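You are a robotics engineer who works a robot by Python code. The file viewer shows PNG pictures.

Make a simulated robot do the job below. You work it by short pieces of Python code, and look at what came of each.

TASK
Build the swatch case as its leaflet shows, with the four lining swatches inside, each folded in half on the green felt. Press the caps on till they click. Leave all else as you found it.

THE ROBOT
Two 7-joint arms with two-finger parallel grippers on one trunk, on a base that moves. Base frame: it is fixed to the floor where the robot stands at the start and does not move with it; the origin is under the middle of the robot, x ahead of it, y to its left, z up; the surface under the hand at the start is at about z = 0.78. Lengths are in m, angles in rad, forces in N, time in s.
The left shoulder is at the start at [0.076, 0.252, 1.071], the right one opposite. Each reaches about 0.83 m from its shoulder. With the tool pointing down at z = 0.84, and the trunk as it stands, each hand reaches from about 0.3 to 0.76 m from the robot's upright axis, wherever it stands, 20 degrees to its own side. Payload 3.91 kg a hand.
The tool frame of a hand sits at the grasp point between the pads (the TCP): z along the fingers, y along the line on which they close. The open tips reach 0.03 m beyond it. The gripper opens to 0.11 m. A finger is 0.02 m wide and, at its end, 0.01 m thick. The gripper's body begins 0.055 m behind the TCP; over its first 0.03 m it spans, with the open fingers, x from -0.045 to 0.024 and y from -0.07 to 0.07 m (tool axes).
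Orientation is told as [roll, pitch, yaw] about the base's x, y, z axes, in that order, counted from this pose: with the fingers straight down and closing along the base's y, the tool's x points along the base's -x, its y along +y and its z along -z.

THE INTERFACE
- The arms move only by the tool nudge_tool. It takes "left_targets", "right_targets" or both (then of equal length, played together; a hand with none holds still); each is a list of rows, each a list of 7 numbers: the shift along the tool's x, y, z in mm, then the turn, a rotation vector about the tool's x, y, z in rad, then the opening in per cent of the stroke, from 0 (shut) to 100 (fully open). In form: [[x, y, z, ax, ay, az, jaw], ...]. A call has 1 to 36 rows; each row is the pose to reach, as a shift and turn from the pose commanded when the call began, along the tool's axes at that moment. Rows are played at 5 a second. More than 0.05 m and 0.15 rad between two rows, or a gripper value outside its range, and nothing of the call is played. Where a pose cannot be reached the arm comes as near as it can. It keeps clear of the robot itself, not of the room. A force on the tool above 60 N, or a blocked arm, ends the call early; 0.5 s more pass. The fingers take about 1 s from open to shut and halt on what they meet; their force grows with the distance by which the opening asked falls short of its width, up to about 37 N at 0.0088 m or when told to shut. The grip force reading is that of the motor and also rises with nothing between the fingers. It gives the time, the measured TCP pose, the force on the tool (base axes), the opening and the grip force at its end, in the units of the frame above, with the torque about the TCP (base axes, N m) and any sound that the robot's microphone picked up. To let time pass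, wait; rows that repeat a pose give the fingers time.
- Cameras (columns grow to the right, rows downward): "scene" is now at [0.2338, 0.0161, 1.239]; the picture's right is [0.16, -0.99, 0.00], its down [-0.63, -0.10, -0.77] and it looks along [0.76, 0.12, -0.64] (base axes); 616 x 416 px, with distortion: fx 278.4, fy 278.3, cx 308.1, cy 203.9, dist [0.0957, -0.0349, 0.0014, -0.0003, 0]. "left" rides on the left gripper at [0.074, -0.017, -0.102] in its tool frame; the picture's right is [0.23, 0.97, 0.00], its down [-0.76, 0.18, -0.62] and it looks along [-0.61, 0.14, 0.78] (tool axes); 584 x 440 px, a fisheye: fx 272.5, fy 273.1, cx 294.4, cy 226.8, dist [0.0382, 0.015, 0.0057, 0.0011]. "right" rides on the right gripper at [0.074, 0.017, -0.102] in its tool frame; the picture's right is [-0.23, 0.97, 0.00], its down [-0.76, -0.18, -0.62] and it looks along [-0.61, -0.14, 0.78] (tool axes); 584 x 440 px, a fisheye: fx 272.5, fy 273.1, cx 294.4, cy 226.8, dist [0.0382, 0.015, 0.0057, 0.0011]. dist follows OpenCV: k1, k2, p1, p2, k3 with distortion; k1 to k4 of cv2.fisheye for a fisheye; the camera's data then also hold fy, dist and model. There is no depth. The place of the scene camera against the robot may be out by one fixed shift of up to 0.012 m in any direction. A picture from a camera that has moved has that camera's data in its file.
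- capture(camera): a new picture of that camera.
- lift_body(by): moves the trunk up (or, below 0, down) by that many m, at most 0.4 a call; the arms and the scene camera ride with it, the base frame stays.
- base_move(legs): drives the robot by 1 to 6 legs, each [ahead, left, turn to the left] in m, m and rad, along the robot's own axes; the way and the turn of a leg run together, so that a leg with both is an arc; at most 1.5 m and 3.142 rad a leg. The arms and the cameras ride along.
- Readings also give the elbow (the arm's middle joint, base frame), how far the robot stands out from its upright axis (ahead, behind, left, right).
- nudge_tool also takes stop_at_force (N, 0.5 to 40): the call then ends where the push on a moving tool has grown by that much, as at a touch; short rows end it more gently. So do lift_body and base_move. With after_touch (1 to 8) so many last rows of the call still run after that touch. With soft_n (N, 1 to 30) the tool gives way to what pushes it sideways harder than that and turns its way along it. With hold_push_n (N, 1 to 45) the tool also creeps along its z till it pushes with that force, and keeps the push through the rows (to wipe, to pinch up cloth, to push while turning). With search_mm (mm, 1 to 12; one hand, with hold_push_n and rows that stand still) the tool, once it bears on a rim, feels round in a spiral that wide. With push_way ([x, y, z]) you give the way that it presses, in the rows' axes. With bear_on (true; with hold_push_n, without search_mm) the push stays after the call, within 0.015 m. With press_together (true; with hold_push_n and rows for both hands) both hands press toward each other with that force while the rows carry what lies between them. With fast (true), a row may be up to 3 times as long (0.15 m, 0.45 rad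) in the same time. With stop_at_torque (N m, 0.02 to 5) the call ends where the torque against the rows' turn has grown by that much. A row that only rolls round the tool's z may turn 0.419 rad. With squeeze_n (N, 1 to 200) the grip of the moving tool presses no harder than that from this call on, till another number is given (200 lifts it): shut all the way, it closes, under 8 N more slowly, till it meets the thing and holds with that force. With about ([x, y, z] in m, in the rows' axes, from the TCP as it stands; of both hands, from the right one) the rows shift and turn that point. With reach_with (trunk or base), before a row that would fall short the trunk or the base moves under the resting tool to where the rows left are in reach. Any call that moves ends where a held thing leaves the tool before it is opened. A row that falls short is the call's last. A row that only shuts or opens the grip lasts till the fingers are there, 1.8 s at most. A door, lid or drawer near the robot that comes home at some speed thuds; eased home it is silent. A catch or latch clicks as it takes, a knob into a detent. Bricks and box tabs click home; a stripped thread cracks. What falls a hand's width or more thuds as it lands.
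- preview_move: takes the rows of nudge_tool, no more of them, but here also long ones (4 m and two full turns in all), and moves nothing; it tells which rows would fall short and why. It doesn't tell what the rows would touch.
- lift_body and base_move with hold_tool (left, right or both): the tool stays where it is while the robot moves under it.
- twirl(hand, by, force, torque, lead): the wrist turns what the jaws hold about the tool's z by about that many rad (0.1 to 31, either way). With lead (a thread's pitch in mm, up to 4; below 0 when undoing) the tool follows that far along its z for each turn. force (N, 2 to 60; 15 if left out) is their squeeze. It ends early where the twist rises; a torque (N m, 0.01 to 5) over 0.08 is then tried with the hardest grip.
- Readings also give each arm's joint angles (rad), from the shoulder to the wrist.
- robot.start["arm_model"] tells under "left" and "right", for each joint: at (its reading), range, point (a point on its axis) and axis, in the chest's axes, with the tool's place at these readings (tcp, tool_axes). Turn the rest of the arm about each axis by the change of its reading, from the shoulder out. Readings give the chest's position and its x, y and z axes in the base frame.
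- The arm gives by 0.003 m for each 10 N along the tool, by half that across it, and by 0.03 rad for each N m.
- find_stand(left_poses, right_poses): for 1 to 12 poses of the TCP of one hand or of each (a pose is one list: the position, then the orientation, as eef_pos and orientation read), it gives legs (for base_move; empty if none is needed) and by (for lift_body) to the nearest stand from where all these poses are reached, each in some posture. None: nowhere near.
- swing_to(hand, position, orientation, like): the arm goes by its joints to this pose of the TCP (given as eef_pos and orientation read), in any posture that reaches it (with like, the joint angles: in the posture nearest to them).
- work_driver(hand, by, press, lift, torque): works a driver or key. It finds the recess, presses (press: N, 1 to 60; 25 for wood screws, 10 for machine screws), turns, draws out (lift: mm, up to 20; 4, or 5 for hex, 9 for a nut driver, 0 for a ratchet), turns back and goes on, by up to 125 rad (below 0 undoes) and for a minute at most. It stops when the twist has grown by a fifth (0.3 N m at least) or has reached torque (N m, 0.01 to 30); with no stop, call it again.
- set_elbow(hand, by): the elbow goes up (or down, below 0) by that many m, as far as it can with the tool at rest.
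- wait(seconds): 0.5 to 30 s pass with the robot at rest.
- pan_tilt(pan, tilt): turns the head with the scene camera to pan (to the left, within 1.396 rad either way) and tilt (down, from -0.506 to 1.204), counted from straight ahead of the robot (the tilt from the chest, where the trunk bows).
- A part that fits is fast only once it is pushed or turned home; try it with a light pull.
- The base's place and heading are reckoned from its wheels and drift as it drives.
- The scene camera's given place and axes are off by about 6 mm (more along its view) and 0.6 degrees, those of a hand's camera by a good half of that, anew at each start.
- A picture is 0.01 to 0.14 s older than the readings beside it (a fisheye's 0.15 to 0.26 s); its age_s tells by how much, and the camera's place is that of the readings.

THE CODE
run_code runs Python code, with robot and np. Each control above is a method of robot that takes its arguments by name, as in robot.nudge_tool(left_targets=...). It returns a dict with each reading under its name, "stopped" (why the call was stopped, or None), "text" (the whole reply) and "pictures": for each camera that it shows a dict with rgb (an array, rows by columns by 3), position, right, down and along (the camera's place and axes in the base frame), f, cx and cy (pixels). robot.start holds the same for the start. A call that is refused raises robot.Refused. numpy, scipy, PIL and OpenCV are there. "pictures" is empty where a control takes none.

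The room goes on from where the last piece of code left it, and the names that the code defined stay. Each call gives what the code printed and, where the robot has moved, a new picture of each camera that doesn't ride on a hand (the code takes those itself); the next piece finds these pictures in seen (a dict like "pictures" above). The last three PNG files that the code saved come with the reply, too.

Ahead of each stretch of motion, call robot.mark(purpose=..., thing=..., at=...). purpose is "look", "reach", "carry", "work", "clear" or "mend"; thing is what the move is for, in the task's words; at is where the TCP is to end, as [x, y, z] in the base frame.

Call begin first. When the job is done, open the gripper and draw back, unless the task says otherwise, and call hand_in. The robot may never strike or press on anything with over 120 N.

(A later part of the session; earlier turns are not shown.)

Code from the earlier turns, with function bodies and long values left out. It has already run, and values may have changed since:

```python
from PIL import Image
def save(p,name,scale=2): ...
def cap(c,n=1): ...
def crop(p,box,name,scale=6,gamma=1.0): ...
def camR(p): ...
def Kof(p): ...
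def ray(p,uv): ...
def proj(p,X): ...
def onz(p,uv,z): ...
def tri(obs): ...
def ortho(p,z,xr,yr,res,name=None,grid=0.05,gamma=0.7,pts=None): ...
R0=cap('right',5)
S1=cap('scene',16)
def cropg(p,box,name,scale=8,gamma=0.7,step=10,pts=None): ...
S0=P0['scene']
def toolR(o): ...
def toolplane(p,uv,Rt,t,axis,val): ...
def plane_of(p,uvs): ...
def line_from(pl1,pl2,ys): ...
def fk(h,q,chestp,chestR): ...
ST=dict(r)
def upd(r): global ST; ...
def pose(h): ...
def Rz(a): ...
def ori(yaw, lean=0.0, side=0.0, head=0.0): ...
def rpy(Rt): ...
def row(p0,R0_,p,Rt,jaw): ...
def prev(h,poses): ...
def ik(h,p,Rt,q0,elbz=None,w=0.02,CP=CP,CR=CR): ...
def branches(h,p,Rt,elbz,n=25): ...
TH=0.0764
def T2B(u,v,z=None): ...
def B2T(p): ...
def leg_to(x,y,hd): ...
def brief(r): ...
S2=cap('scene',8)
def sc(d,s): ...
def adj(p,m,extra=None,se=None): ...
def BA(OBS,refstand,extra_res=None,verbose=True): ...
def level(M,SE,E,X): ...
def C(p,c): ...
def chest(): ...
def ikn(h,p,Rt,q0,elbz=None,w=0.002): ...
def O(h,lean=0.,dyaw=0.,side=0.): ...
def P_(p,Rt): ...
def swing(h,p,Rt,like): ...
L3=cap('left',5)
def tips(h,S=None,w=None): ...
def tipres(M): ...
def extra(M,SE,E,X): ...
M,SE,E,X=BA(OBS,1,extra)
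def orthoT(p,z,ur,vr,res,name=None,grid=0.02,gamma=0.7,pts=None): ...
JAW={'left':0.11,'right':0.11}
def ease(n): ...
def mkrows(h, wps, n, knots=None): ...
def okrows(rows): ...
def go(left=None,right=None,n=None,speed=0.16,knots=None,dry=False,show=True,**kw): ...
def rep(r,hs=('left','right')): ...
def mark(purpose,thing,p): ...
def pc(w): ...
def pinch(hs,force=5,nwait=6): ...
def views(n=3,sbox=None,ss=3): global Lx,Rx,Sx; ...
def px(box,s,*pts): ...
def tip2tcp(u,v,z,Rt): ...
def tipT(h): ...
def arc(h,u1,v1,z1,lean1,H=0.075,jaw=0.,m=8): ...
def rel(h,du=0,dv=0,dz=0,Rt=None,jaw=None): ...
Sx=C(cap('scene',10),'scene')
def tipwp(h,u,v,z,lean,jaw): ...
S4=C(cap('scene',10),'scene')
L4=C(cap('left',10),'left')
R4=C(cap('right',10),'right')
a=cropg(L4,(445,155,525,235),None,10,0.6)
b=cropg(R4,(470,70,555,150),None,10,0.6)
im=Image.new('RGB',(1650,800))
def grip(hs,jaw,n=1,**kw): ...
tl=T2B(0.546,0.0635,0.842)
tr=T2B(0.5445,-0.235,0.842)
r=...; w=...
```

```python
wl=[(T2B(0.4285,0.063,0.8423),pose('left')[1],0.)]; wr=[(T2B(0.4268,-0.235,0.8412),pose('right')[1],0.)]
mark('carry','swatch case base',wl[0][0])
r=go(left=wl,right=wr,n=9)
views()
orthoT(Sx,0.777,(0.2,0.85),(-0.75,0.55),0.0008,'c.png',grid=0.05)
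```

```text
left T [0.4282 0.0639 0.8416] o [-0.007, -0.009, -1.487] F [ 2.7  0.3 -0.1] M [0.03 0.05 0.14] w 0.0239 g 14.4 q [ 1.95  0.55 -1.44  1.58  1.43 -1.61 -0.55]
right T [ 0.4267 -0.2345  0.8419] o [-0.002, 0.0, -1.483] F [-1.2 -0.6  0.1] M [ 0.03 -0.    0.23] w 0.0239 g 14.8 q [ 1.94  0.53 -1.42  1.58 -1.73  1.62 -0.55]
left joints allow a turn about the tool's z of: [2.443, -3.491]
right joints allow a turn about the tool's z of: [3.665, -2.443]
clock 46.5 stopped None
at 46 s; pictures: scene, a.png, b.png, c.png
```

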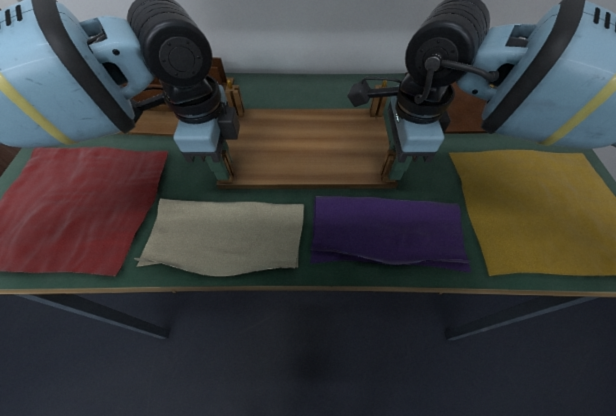

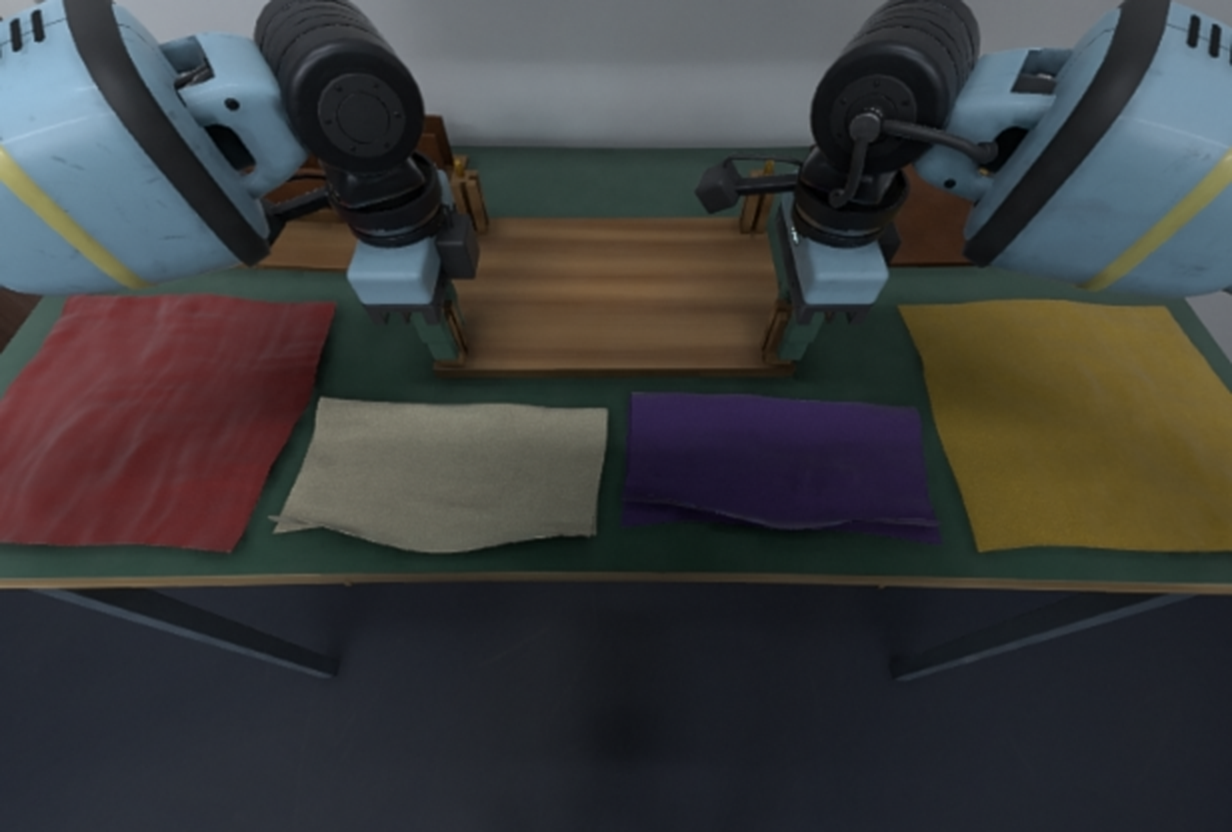

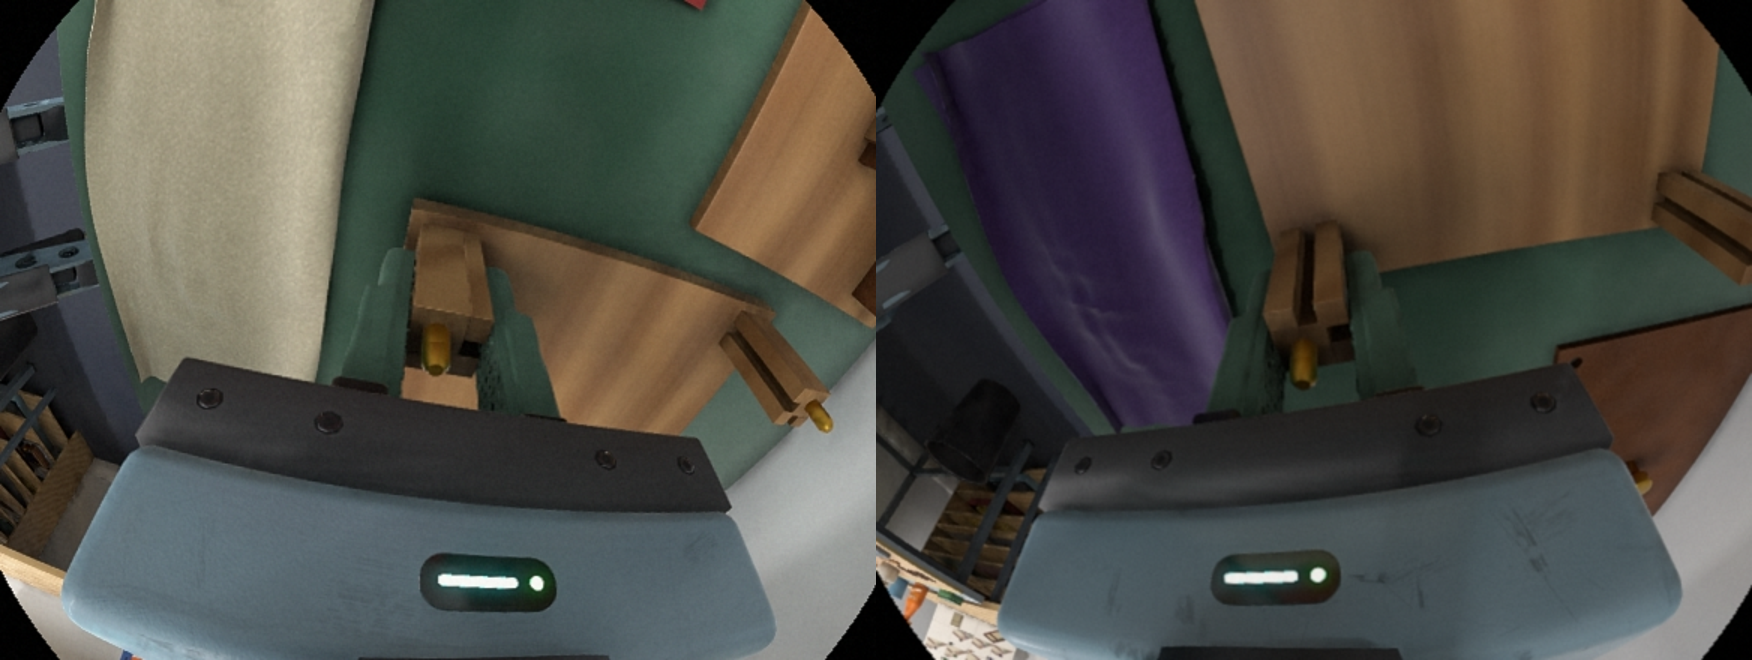

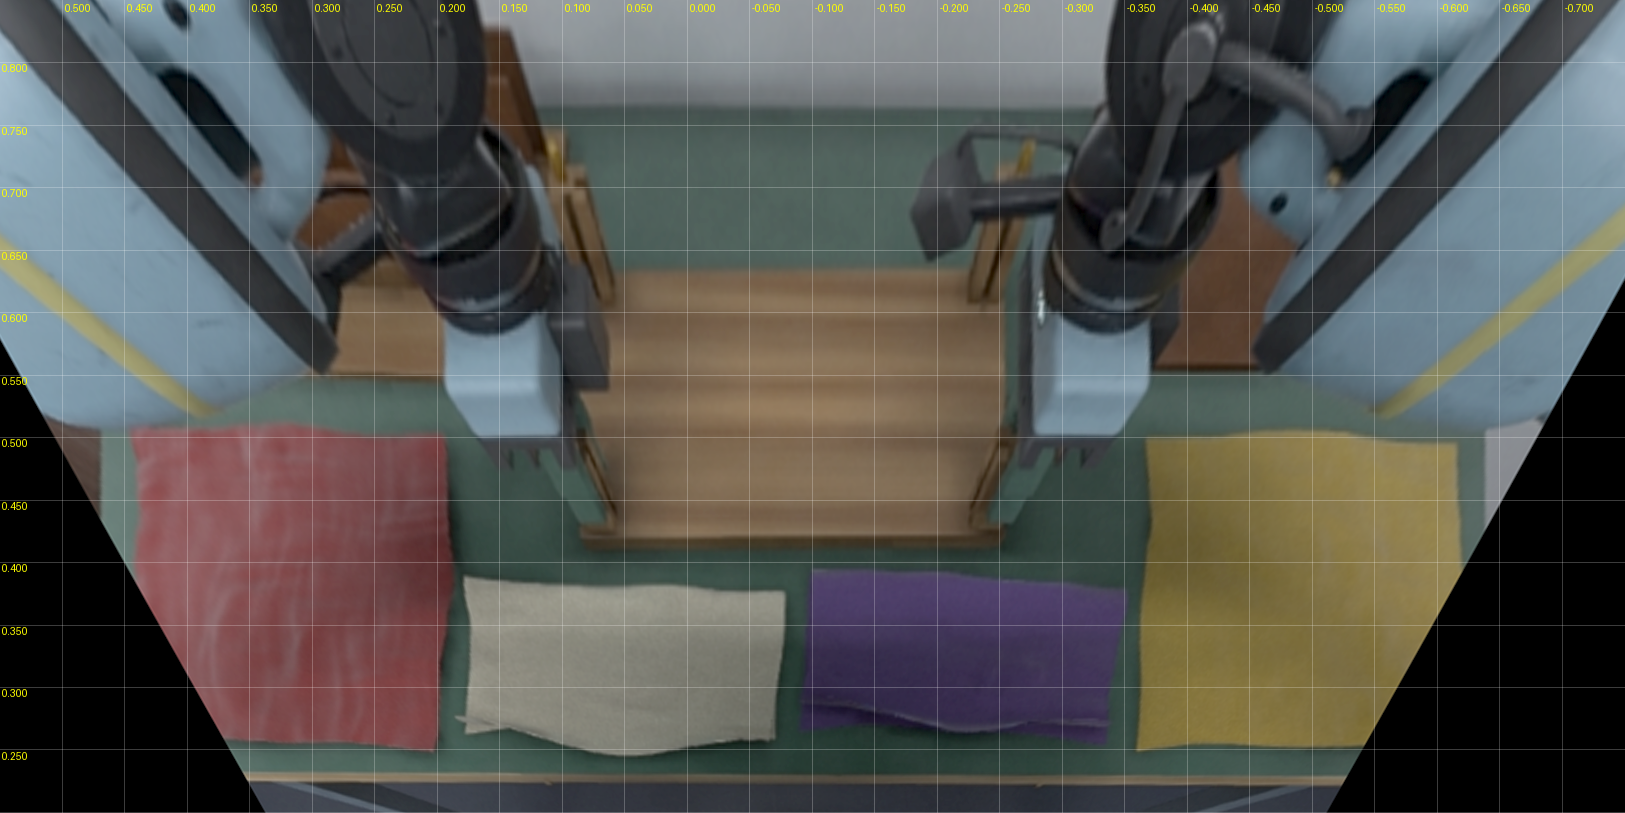

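```python
S5=C(cap('scene',8),'scene'); L5=C(cap('left',10),'left'); R5=C(cap('right',10),'right'); ST5=dict(ST)
S1c=adj(S1,M['scene'],None,SE[0]); S2c=C(S2,'scene'); L3c=C(L3,'left')
def s_(uv,s): return ((uv[0]+0.5)/s-0.5,(uv[1]+0.5)/s-0.5)
PT={}
for k,a,b,c,d in (('farTR',(664,174),(225.8,99.3),(1043,541),(779,248)),('2ndTR',(654,201),(223.6,111.3),(1005,533),(742,230)),('s1TR',(552,226),(186.6,124.3),(1049,415),(757,95)),('s2TR',(541,258),(183.3,138),(999,392),(714,62))):
    Xp,res=tri([(S2c,s_(a,3)),(S1c,b),(L3c,s_(c,2)),(L4,s_(d,1.5))]); PT[k]=B2T(Xp); print(k,PT[k],res)
zt=np.mean([p[2] for p in PT.values()])
for k,a,b in (('farTL',(270,152),(72.5,98.7)),('2ndTL',(247,179),(64.5,111)),('s1TL',(316,213),(93,124.5)),('s2TL',(292,245),(85.5,138.7))):
    print(k,B2T(onz(S2c,[s_(a,3)],zt)),B2T(onz(S1c,[b],zt)))
print(B2T(onz(S2c,[s_((672,273),3),s_((570,331),3)],0.781)))
# shelf and wall with corrected cameras
S0c=adj(S0,M['scene'],None,SE[0]); R0c=adj(R0,M['right'],E[2],SE[0])
a=plane_of(S0c,[(260,95.3),(310,97.5),(380,99),(455,100.3)]); b=plane_of(R0c,[(538,385),(560,376),(583,366)])
print('shelf',B2T(line_from(a,b,[0.2,0,-0.2])))
print('bracket',B2T(tri([(S0c,(314.5,110.5)),(R0c,(564.5,349.8))])[0]))
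print('leaflet',B2T(tri([(S0c,(389.7,67.5)),(R0c,(566.5,403.2))])[0]))
a=cropg(L5,(255,120,345,275),None,7,0.6); b=cropg(R5,(250,130,340,285),None,7,0.6)
im=Image.new('RGB',(1260,1085)); im.paste(a,(0,0)); im.paste(b,(630,0)); im.save('a.png')
cropg(L4,(400,0,584,190),'b.png',6,0.6)
```

```text
farTR [0.7229 0.1084 0.8375] [array([-0.3,  0.4]), array([0.5, 0.4]), array([0.6, 0.5]), array([0.7, 0.5])]
2ndTR [0.687  0.1097 0.8386] [array([-0.3,  0.6]), array([0.6, 0.2]), array([0.7, 1.1]), array([ 0.8, -0.4])]
s1TR [0.6556 0.174  0.8388] [array([-0. ,  0.5]), array([ 0.4, -0.2]), array([0.8, 0.8]), array([-0.1, -0.9])]
s2TR [0.6253 0.1762 0.8359] [array([-0.2,  0.1]), array([ 0.6, -0.8]), array([ 2.9, -0.4]), array([-4.3, -0.5])]
farTL [[0.7382 0.3937 0.8377]] [[0.7376 0.3938 0.8377]]
2ndTL [[0.7038 0.3962 0.8377]] [[0.7028 0.3959 0.8377]]
s1TL [[0.6661 0.3356 0.8377]] [[0.6639 0.3361 0.8377]]
s2TL [[0.6302 0.3381 0.8377]] [[0.6287 0.3375 0.8377]]
[[0.6889 0.1119 0.781 ]
 [0.6199 0.1755 0.781 ]]
shelf [[ 0.6738  0.149   1.0902]
 [ 0.6724 -0.0515  1.0905]
 [ 0.6711 -0.252   1.0908]]
bracket [0.7713 0.0345 1.0325]
leaflet [ 0.6763 -0.0713  1.1304]
at 46 s; pictures: a.png, b.png
```

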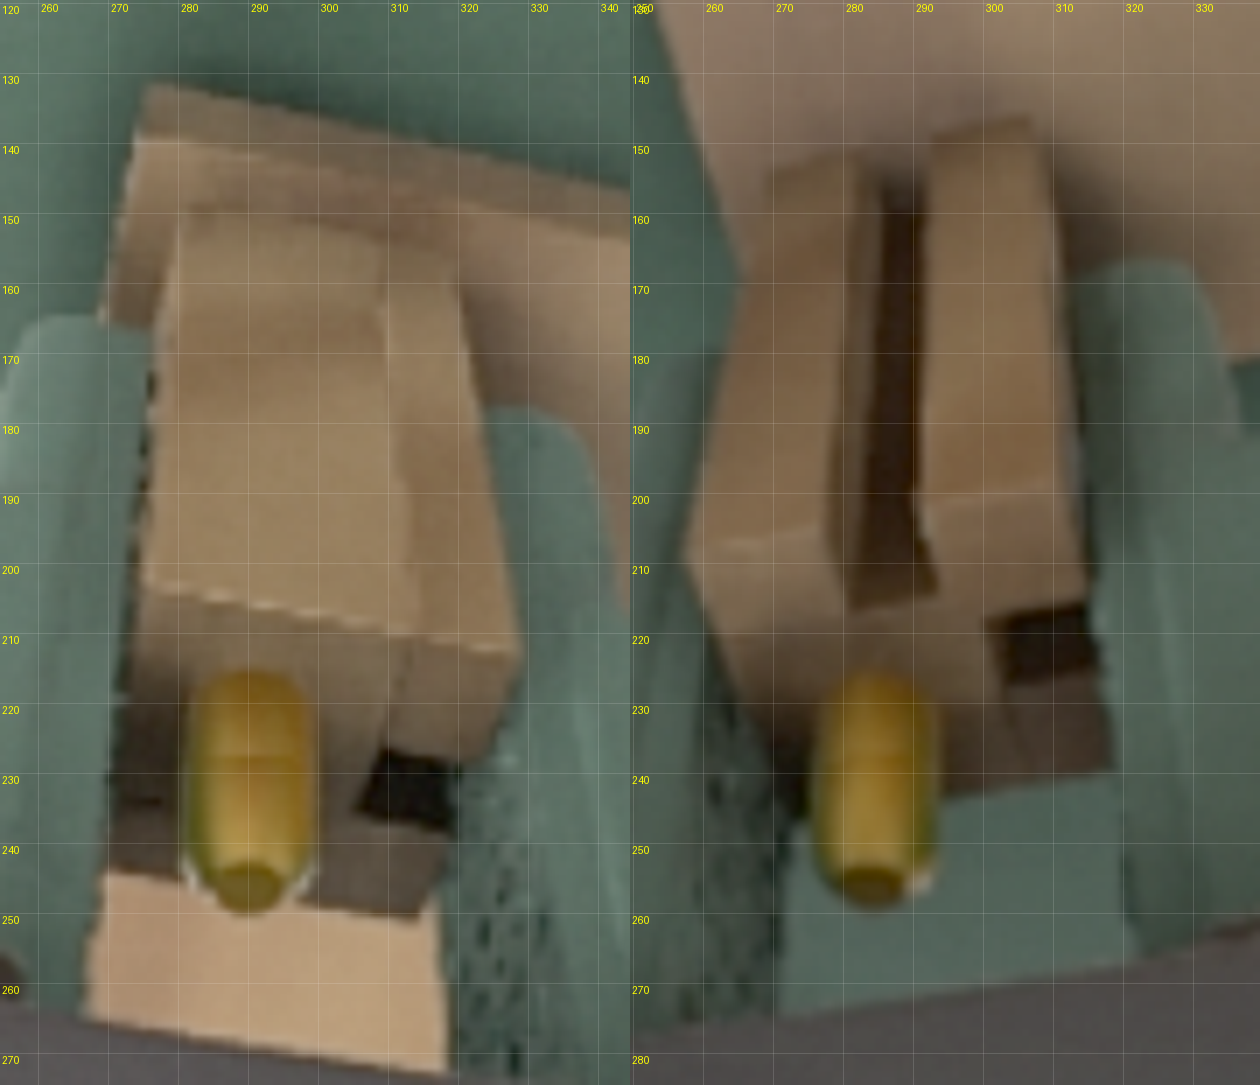

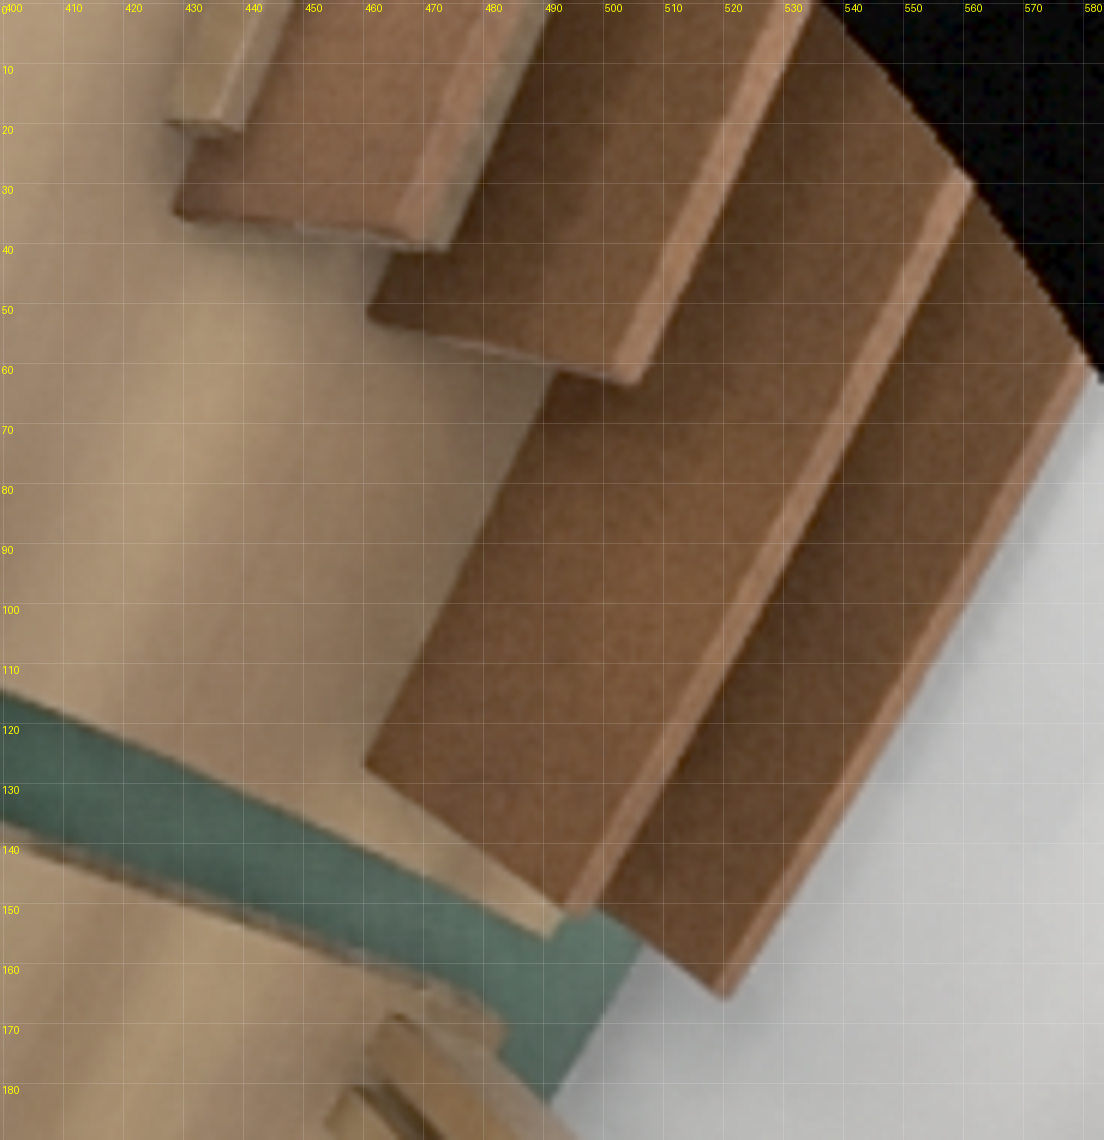

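```python
cur=B2T([*ST['robot x, y, heading'][:2],0]); tgt=np.array([0.04,-0.02,0]); dB=tgt-cur; print(cur,dB)
endL=np.array([0.68,0.336,0.895]); endR=np.array([0.571,-0.305,0.875])
YR=-0.057
mark('clear','swatch case base',T2B(0.428,0.064,0.91))
r=grip(['left','right'],0.04,squeeze_n=200)
wl=[(T2B(0.428,0.064,0.895),O('left'),0.04),(T2B(0.445,0.11,0.912),O('left'),0.035),(T2B(*(endL-dB)),O('left',dyaw=YR),0.018)]
wr=[(T2B(0.427,-0.235,0.895),O('right'),0.04),(T2B(0.42,-0.28,0.912),O('right'),0.04),(T2B(*(endR-dB)),O('right'),0.04)]
mark('reach','long wall',T2B(*endL))
r=go(left=wl,right=wr,knots=[0,0.3,0.5,1],n=11)
if r and not r['stopped']:
    xy=T2B(0.04,-0.02)
    r=upd(robot.base_move(legs=[leg_to(xy[0],xy[1],TH)])); rep(r); print(r['robot x, y, heading'])
views(6)
```

```text
[-0.1308 -0.089   0.    ] [0.1708 0.069  0.    ]
left T [0.4271 0.0633 0.8419] o [-0.004, -0.004, -1.492] F [0.  0.1 0. ] M [-0.01  0.01  0.01] w 0.04 g 0.1 q [ 1.95  0.55 -1.44  1.58  1.43 -1.61 -0.54]
right T [ 0.4269 -0.2345  0.8414] o [-0.002, 0.0, -1.492] F [-0.  -0.1  0.3] M [0.02 0.01 0.01] w 0.04 g 0.0 q [ 1.94  0.53 -1.42  1.58 -1.73  1.62 -0.54]
left_mean force: [0.43, 0.1, -0.33]
right_mean force: [-0.13, 0.03, -0.06]
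left joints allow a turn about the tool's z of: [2.443, -3.491]
right joints allow a turn about the tool's z of: [3.665, -2.443]
clock 47.8 stopped None
left T [0.5091 0.2679 0.8955] o [0.005, 0.002, -1.551] F [ 0.   0.1 -0.1] M [-0.01  0.    0.  ] w 0.0198 g 0.1 q [ 2.04  0.72 -1.37  1.14  1.45 -1.68 -1.22]
right T [ 0.3997 -0.3737  0.8755] o [-0.002, 0.0, -1.492] F [0.  0.1 0. ] M [-0.01  0.    0.01] w 0.04 g 0.0 q [ 1.94  0.9  -1.35  1.76 -1.66  1.67 -0.73]
left joints allow a turn about the tool's z of: [1.745, -4.189]
right joints allow a turn about the tool's z of: [3.665, -2.269]
clock 50.5 stopped None
left T [0.678  0.3396 0.896 ] o [0.005, 0.002, -1.546] F [-0.  -0.1 -0.2] M [0.01 0.01 0.  ] w 0.0198 g 0.1 q [ 2.04  0.72 -1.37  1.15  1.45 -1.68 -1.22]
right T [ 0.5713 -0.3019  0.8754] o [-0.002, 0.0, -1.489] F [-0.1 -0.1 -0.1] M [ 0.02 -0.01  0.01] w 0.04 g 0.0 q [ 1.94  0.9  -1.35  1.76 -1.66  1.67 -0.73]
clock 52.5 stopped None
[0.0421, -0.0141, 0.082]
at 52 s; pictures: scene, a.png, b.png
```

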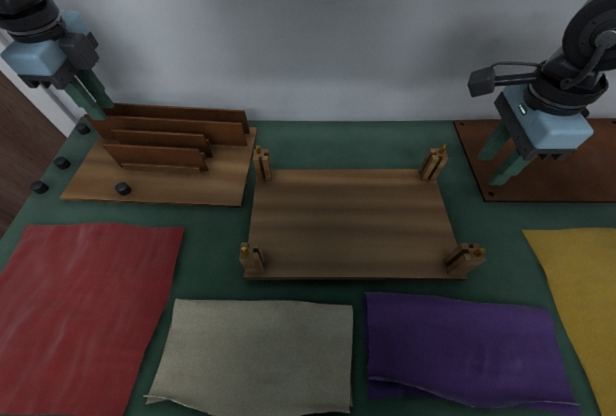

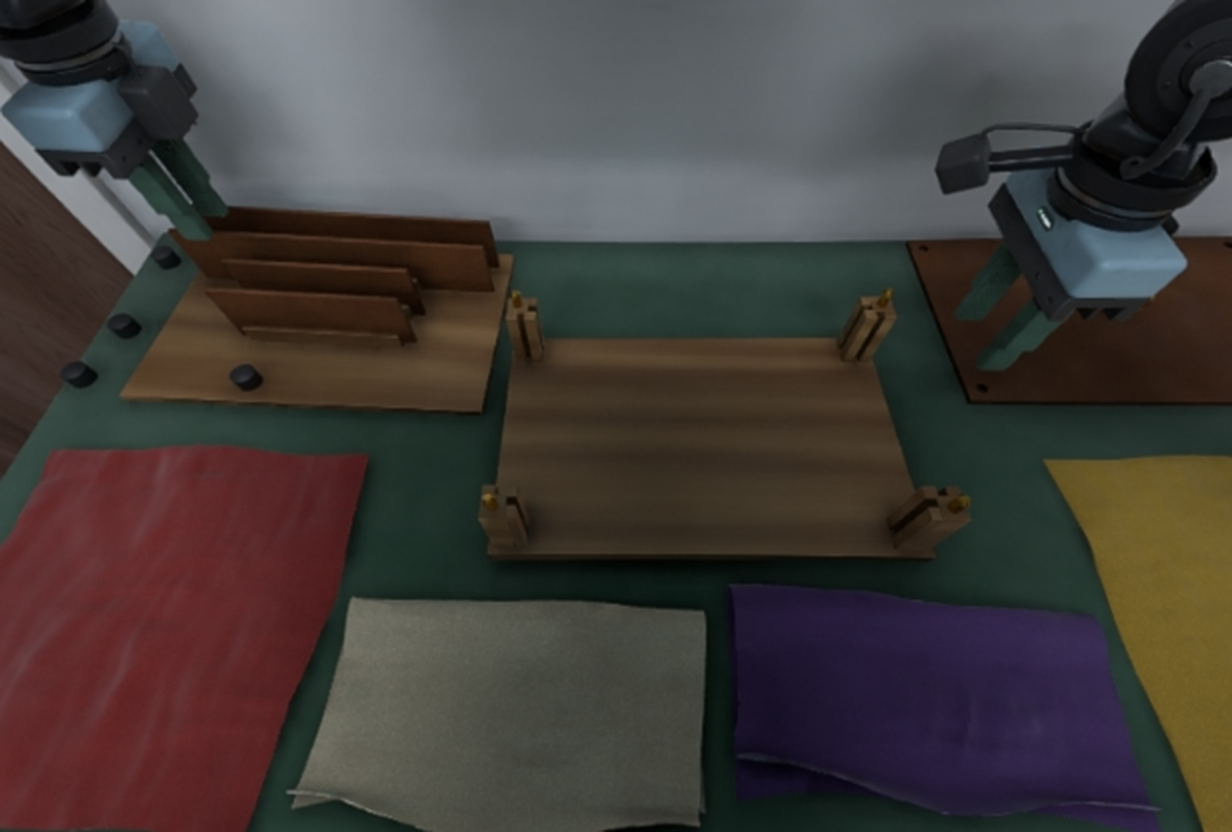

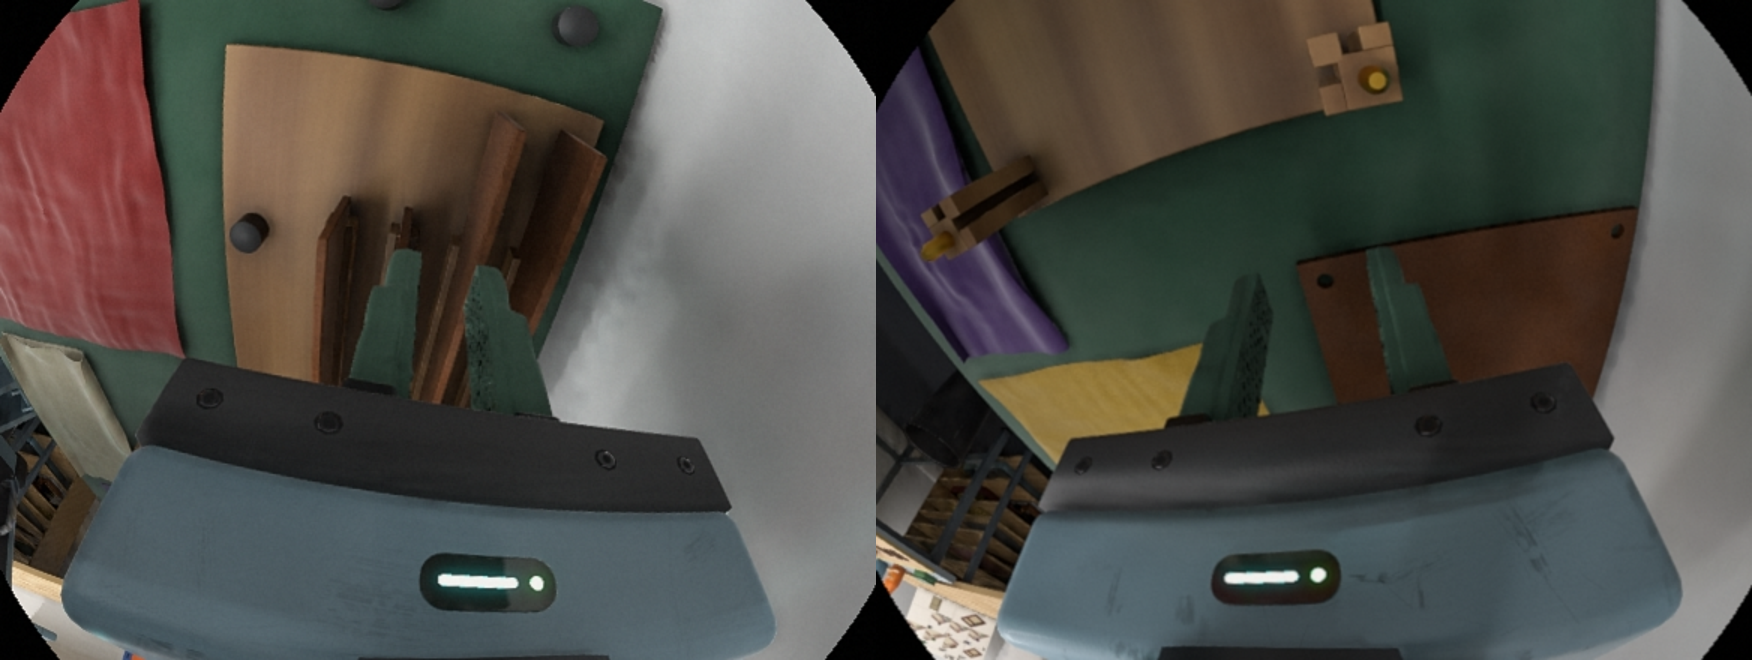

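```python
S6=C(cap('scene',10),'scene'); L6=C(cap('left',10),'left'); R6=C(cap('right',10),'right'); ST6=dict(ST)
orthoT(L6,0.838,(0.60,0.76),(0.27,0.42),0.00016,'a.png',grid=0.01,gamma=0.55)
orthoT(R6,0.847,(0.58,0.63),(-0.26,-0.21),0.00005,'b.png',grid=0.005,gamma=0.6)
cropg(S6,(230,135,500,290),'c.png',6,0.55)
```

```text
at 52 s; pictures: a.png, b.png, c.png
```

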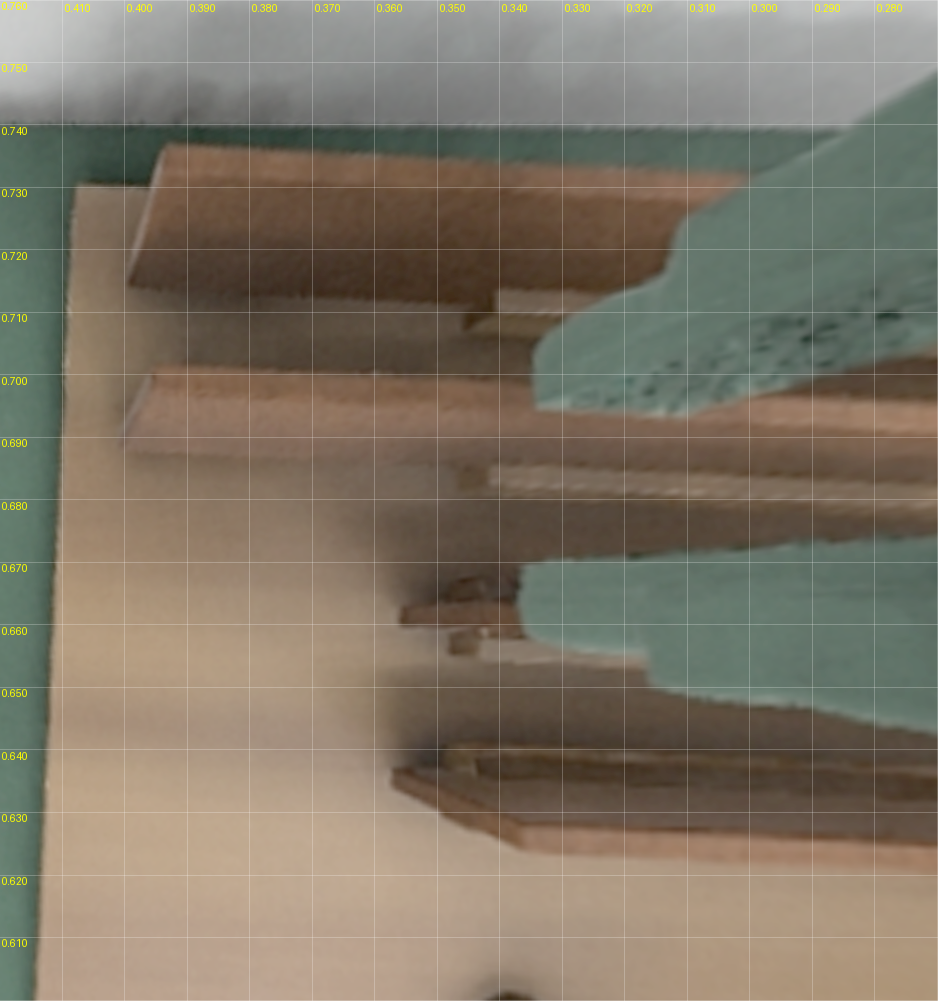

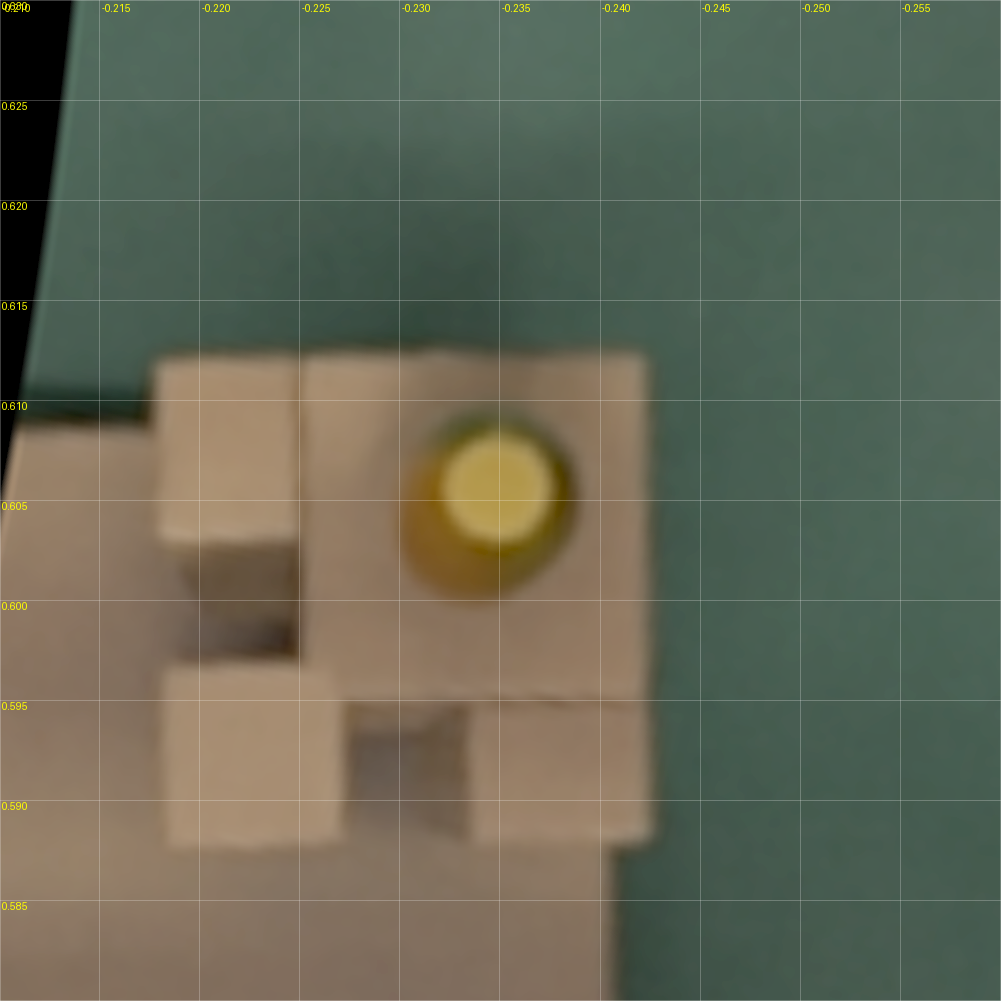

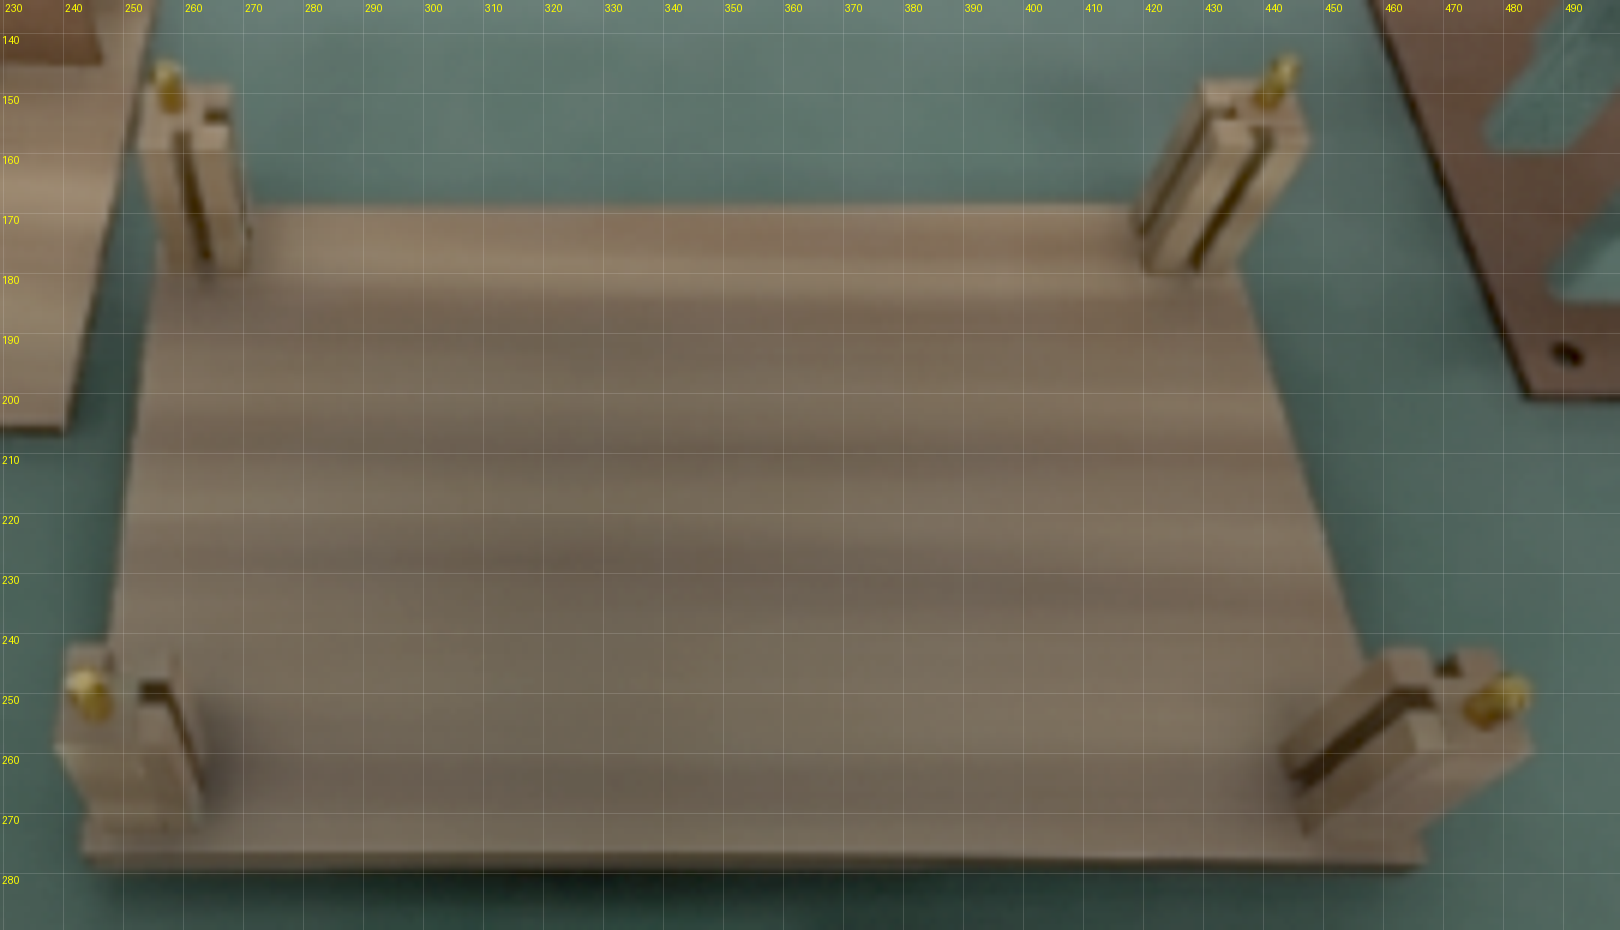

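```python
YR=-0.05
g=T2B(0.696,0.3355,0.843)
mark('reach','long wall',g)
r=go(left=[(T2B(0.6955,0.3357,0.876),O('left',dyaw=YR),0.02),(g,O('left',dyaw=YR),0.02)],n=6)
if r and not r['stopped'] and abs(r['left_ft_force'][2])<2:
    r=grip(['left'],0.)
    mark('work','long wall in its rack',T2B(0.669,0.3355,0.843))
    r=go(left=[rel('left',-0.027)],n=5,stop_at_force=12)
views(4)
```

```text
left T [0.6968 0.3358 0.8429] o [0.003, 0.0, -1.546] F [ 0.1 -0.  -0.2] M [0.   0.02 0.01] w 0.0198 g 0.0 q [ 1.96  0.65 -1.37  1.01  1.41 -1.58 -1.28]
left joints allow a turn about the tool's z of: [1.745, -4.363]
clock 54.0 stopped None
left T [0.6967 0.3359 0.8429] o [0.003, 0.0, -1.546] F [-0.3 -0.1 -0.2] M [0.01 0.04 0.01] w 0.0043 g 36.8 q [ 1.96  0.65 -1.37  1.01  1.41 -1.58 -1.28]
left_mean force: [-0.16, -0.02, -0.2]
right_mean force: [-0.09, -0.09, -0.18]
left joints allow a turn about the tool's z of: [1.745, -4.363]
clock 54.6 stopped None
left T [0.6704 0.3358 0.843 ] o [0.007, 0.0, -1.541] F [3.1 0.3 0. ] M [ 0.   -0.09  0.18] w 0.0043 g 37.0 q [ 1.94  0.74 -1.36  1.2   1.41 -1.59 -1.18]
left joints allow a turn about the tool's z of: [1.745, -4.189]
clock 56.2 stopped None
at 56 s; pictures: scene, a.png, b.png
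```

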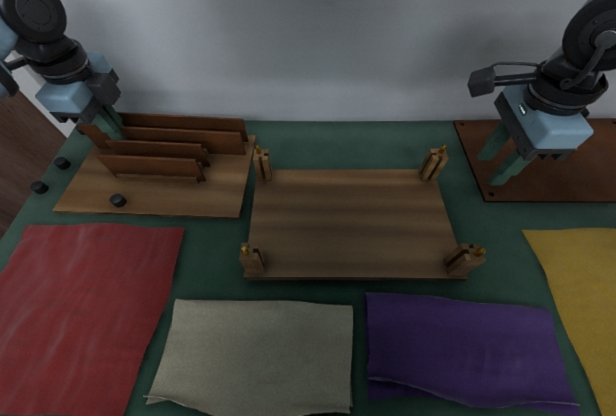

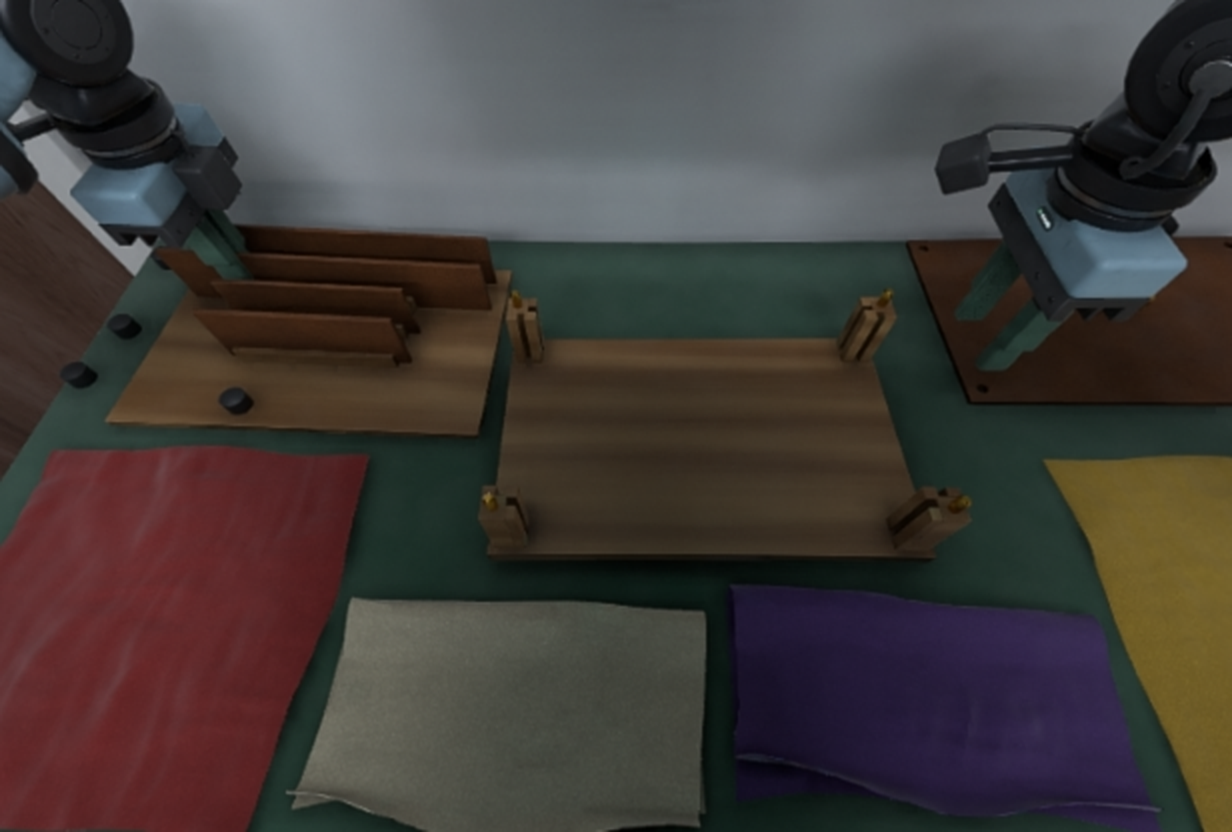

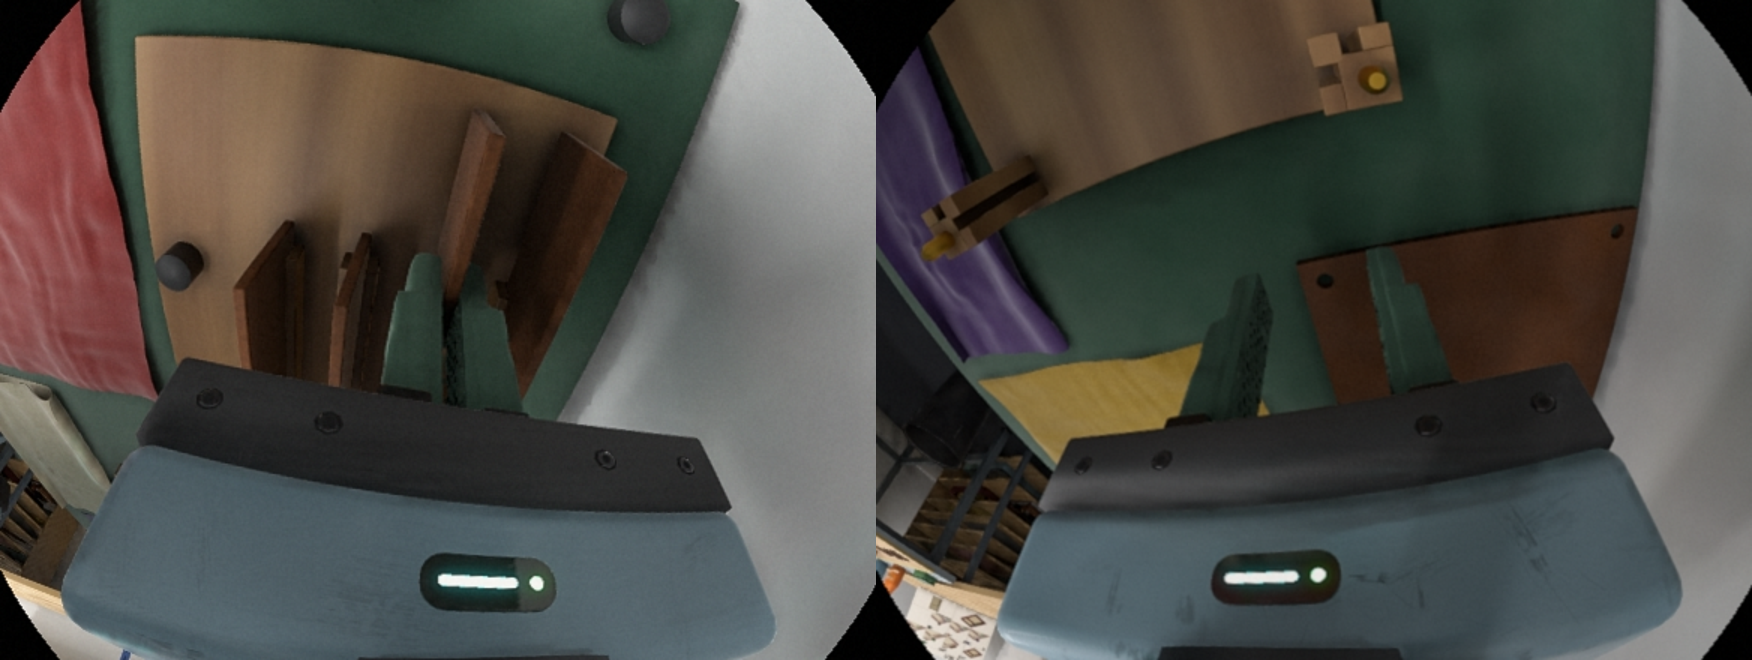

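```python
pins6=B2T(onz(S6,[(257,146.5),(443.3,146),(243.5,248.5),(481.5,250)],0.8635)); print(pins6)
print(B2T(tri([(S6,(443.3,146)),(R6,s_((1377-876,80),1.5))])[0]))
uF=0.601; vL=pins6[0,1]-0.00875-0.0007-0.060
wl=[(T2B(0.6712,0.3358,0.873),O('left',dyaw=YR),0.),(T2B(0.665,0.335,0.918),O('left',dyaw=YR),0.),(T2B(0.612,0.29,0.94),O('left',dyaw=YR/2),0.),(T2B(uF,0.08,0.94),O('left'),0.),(T2B(uF,vL,0.932),O('left'),0.)]
mark('carry','long wall',wl[-1][0])
r=go(left=wl,knots=[0,0.12,0.25,0.43,0.8,1],n=22)
views(6)
```

```text
[[ 0.6039  0.0701  0.8635]
 [ 0.605  -0.2331  0.8635]
 [ 0.4234  0.0691  0.8635]
 [ 0.4246 -0.2348  0.8635]]
[ 0.604  -0.233   0.8643]
left T [0.5989 0.0007 0.9322] o [-0.009, 0.0, -1.503] F [ 0.1 -0.1 -0.8] M [0.05 0.02 0.  ] w 0.0041 g 37.2 q [ 2.09  0.18 -1.37  1.34  1.51 -1.76 -0.43]
left joints allow a turn about the tool's z of: [2.443, -3.491]
clock 61.1 stopped None
at 61 s; pictures: scene, a.png, b.png
```

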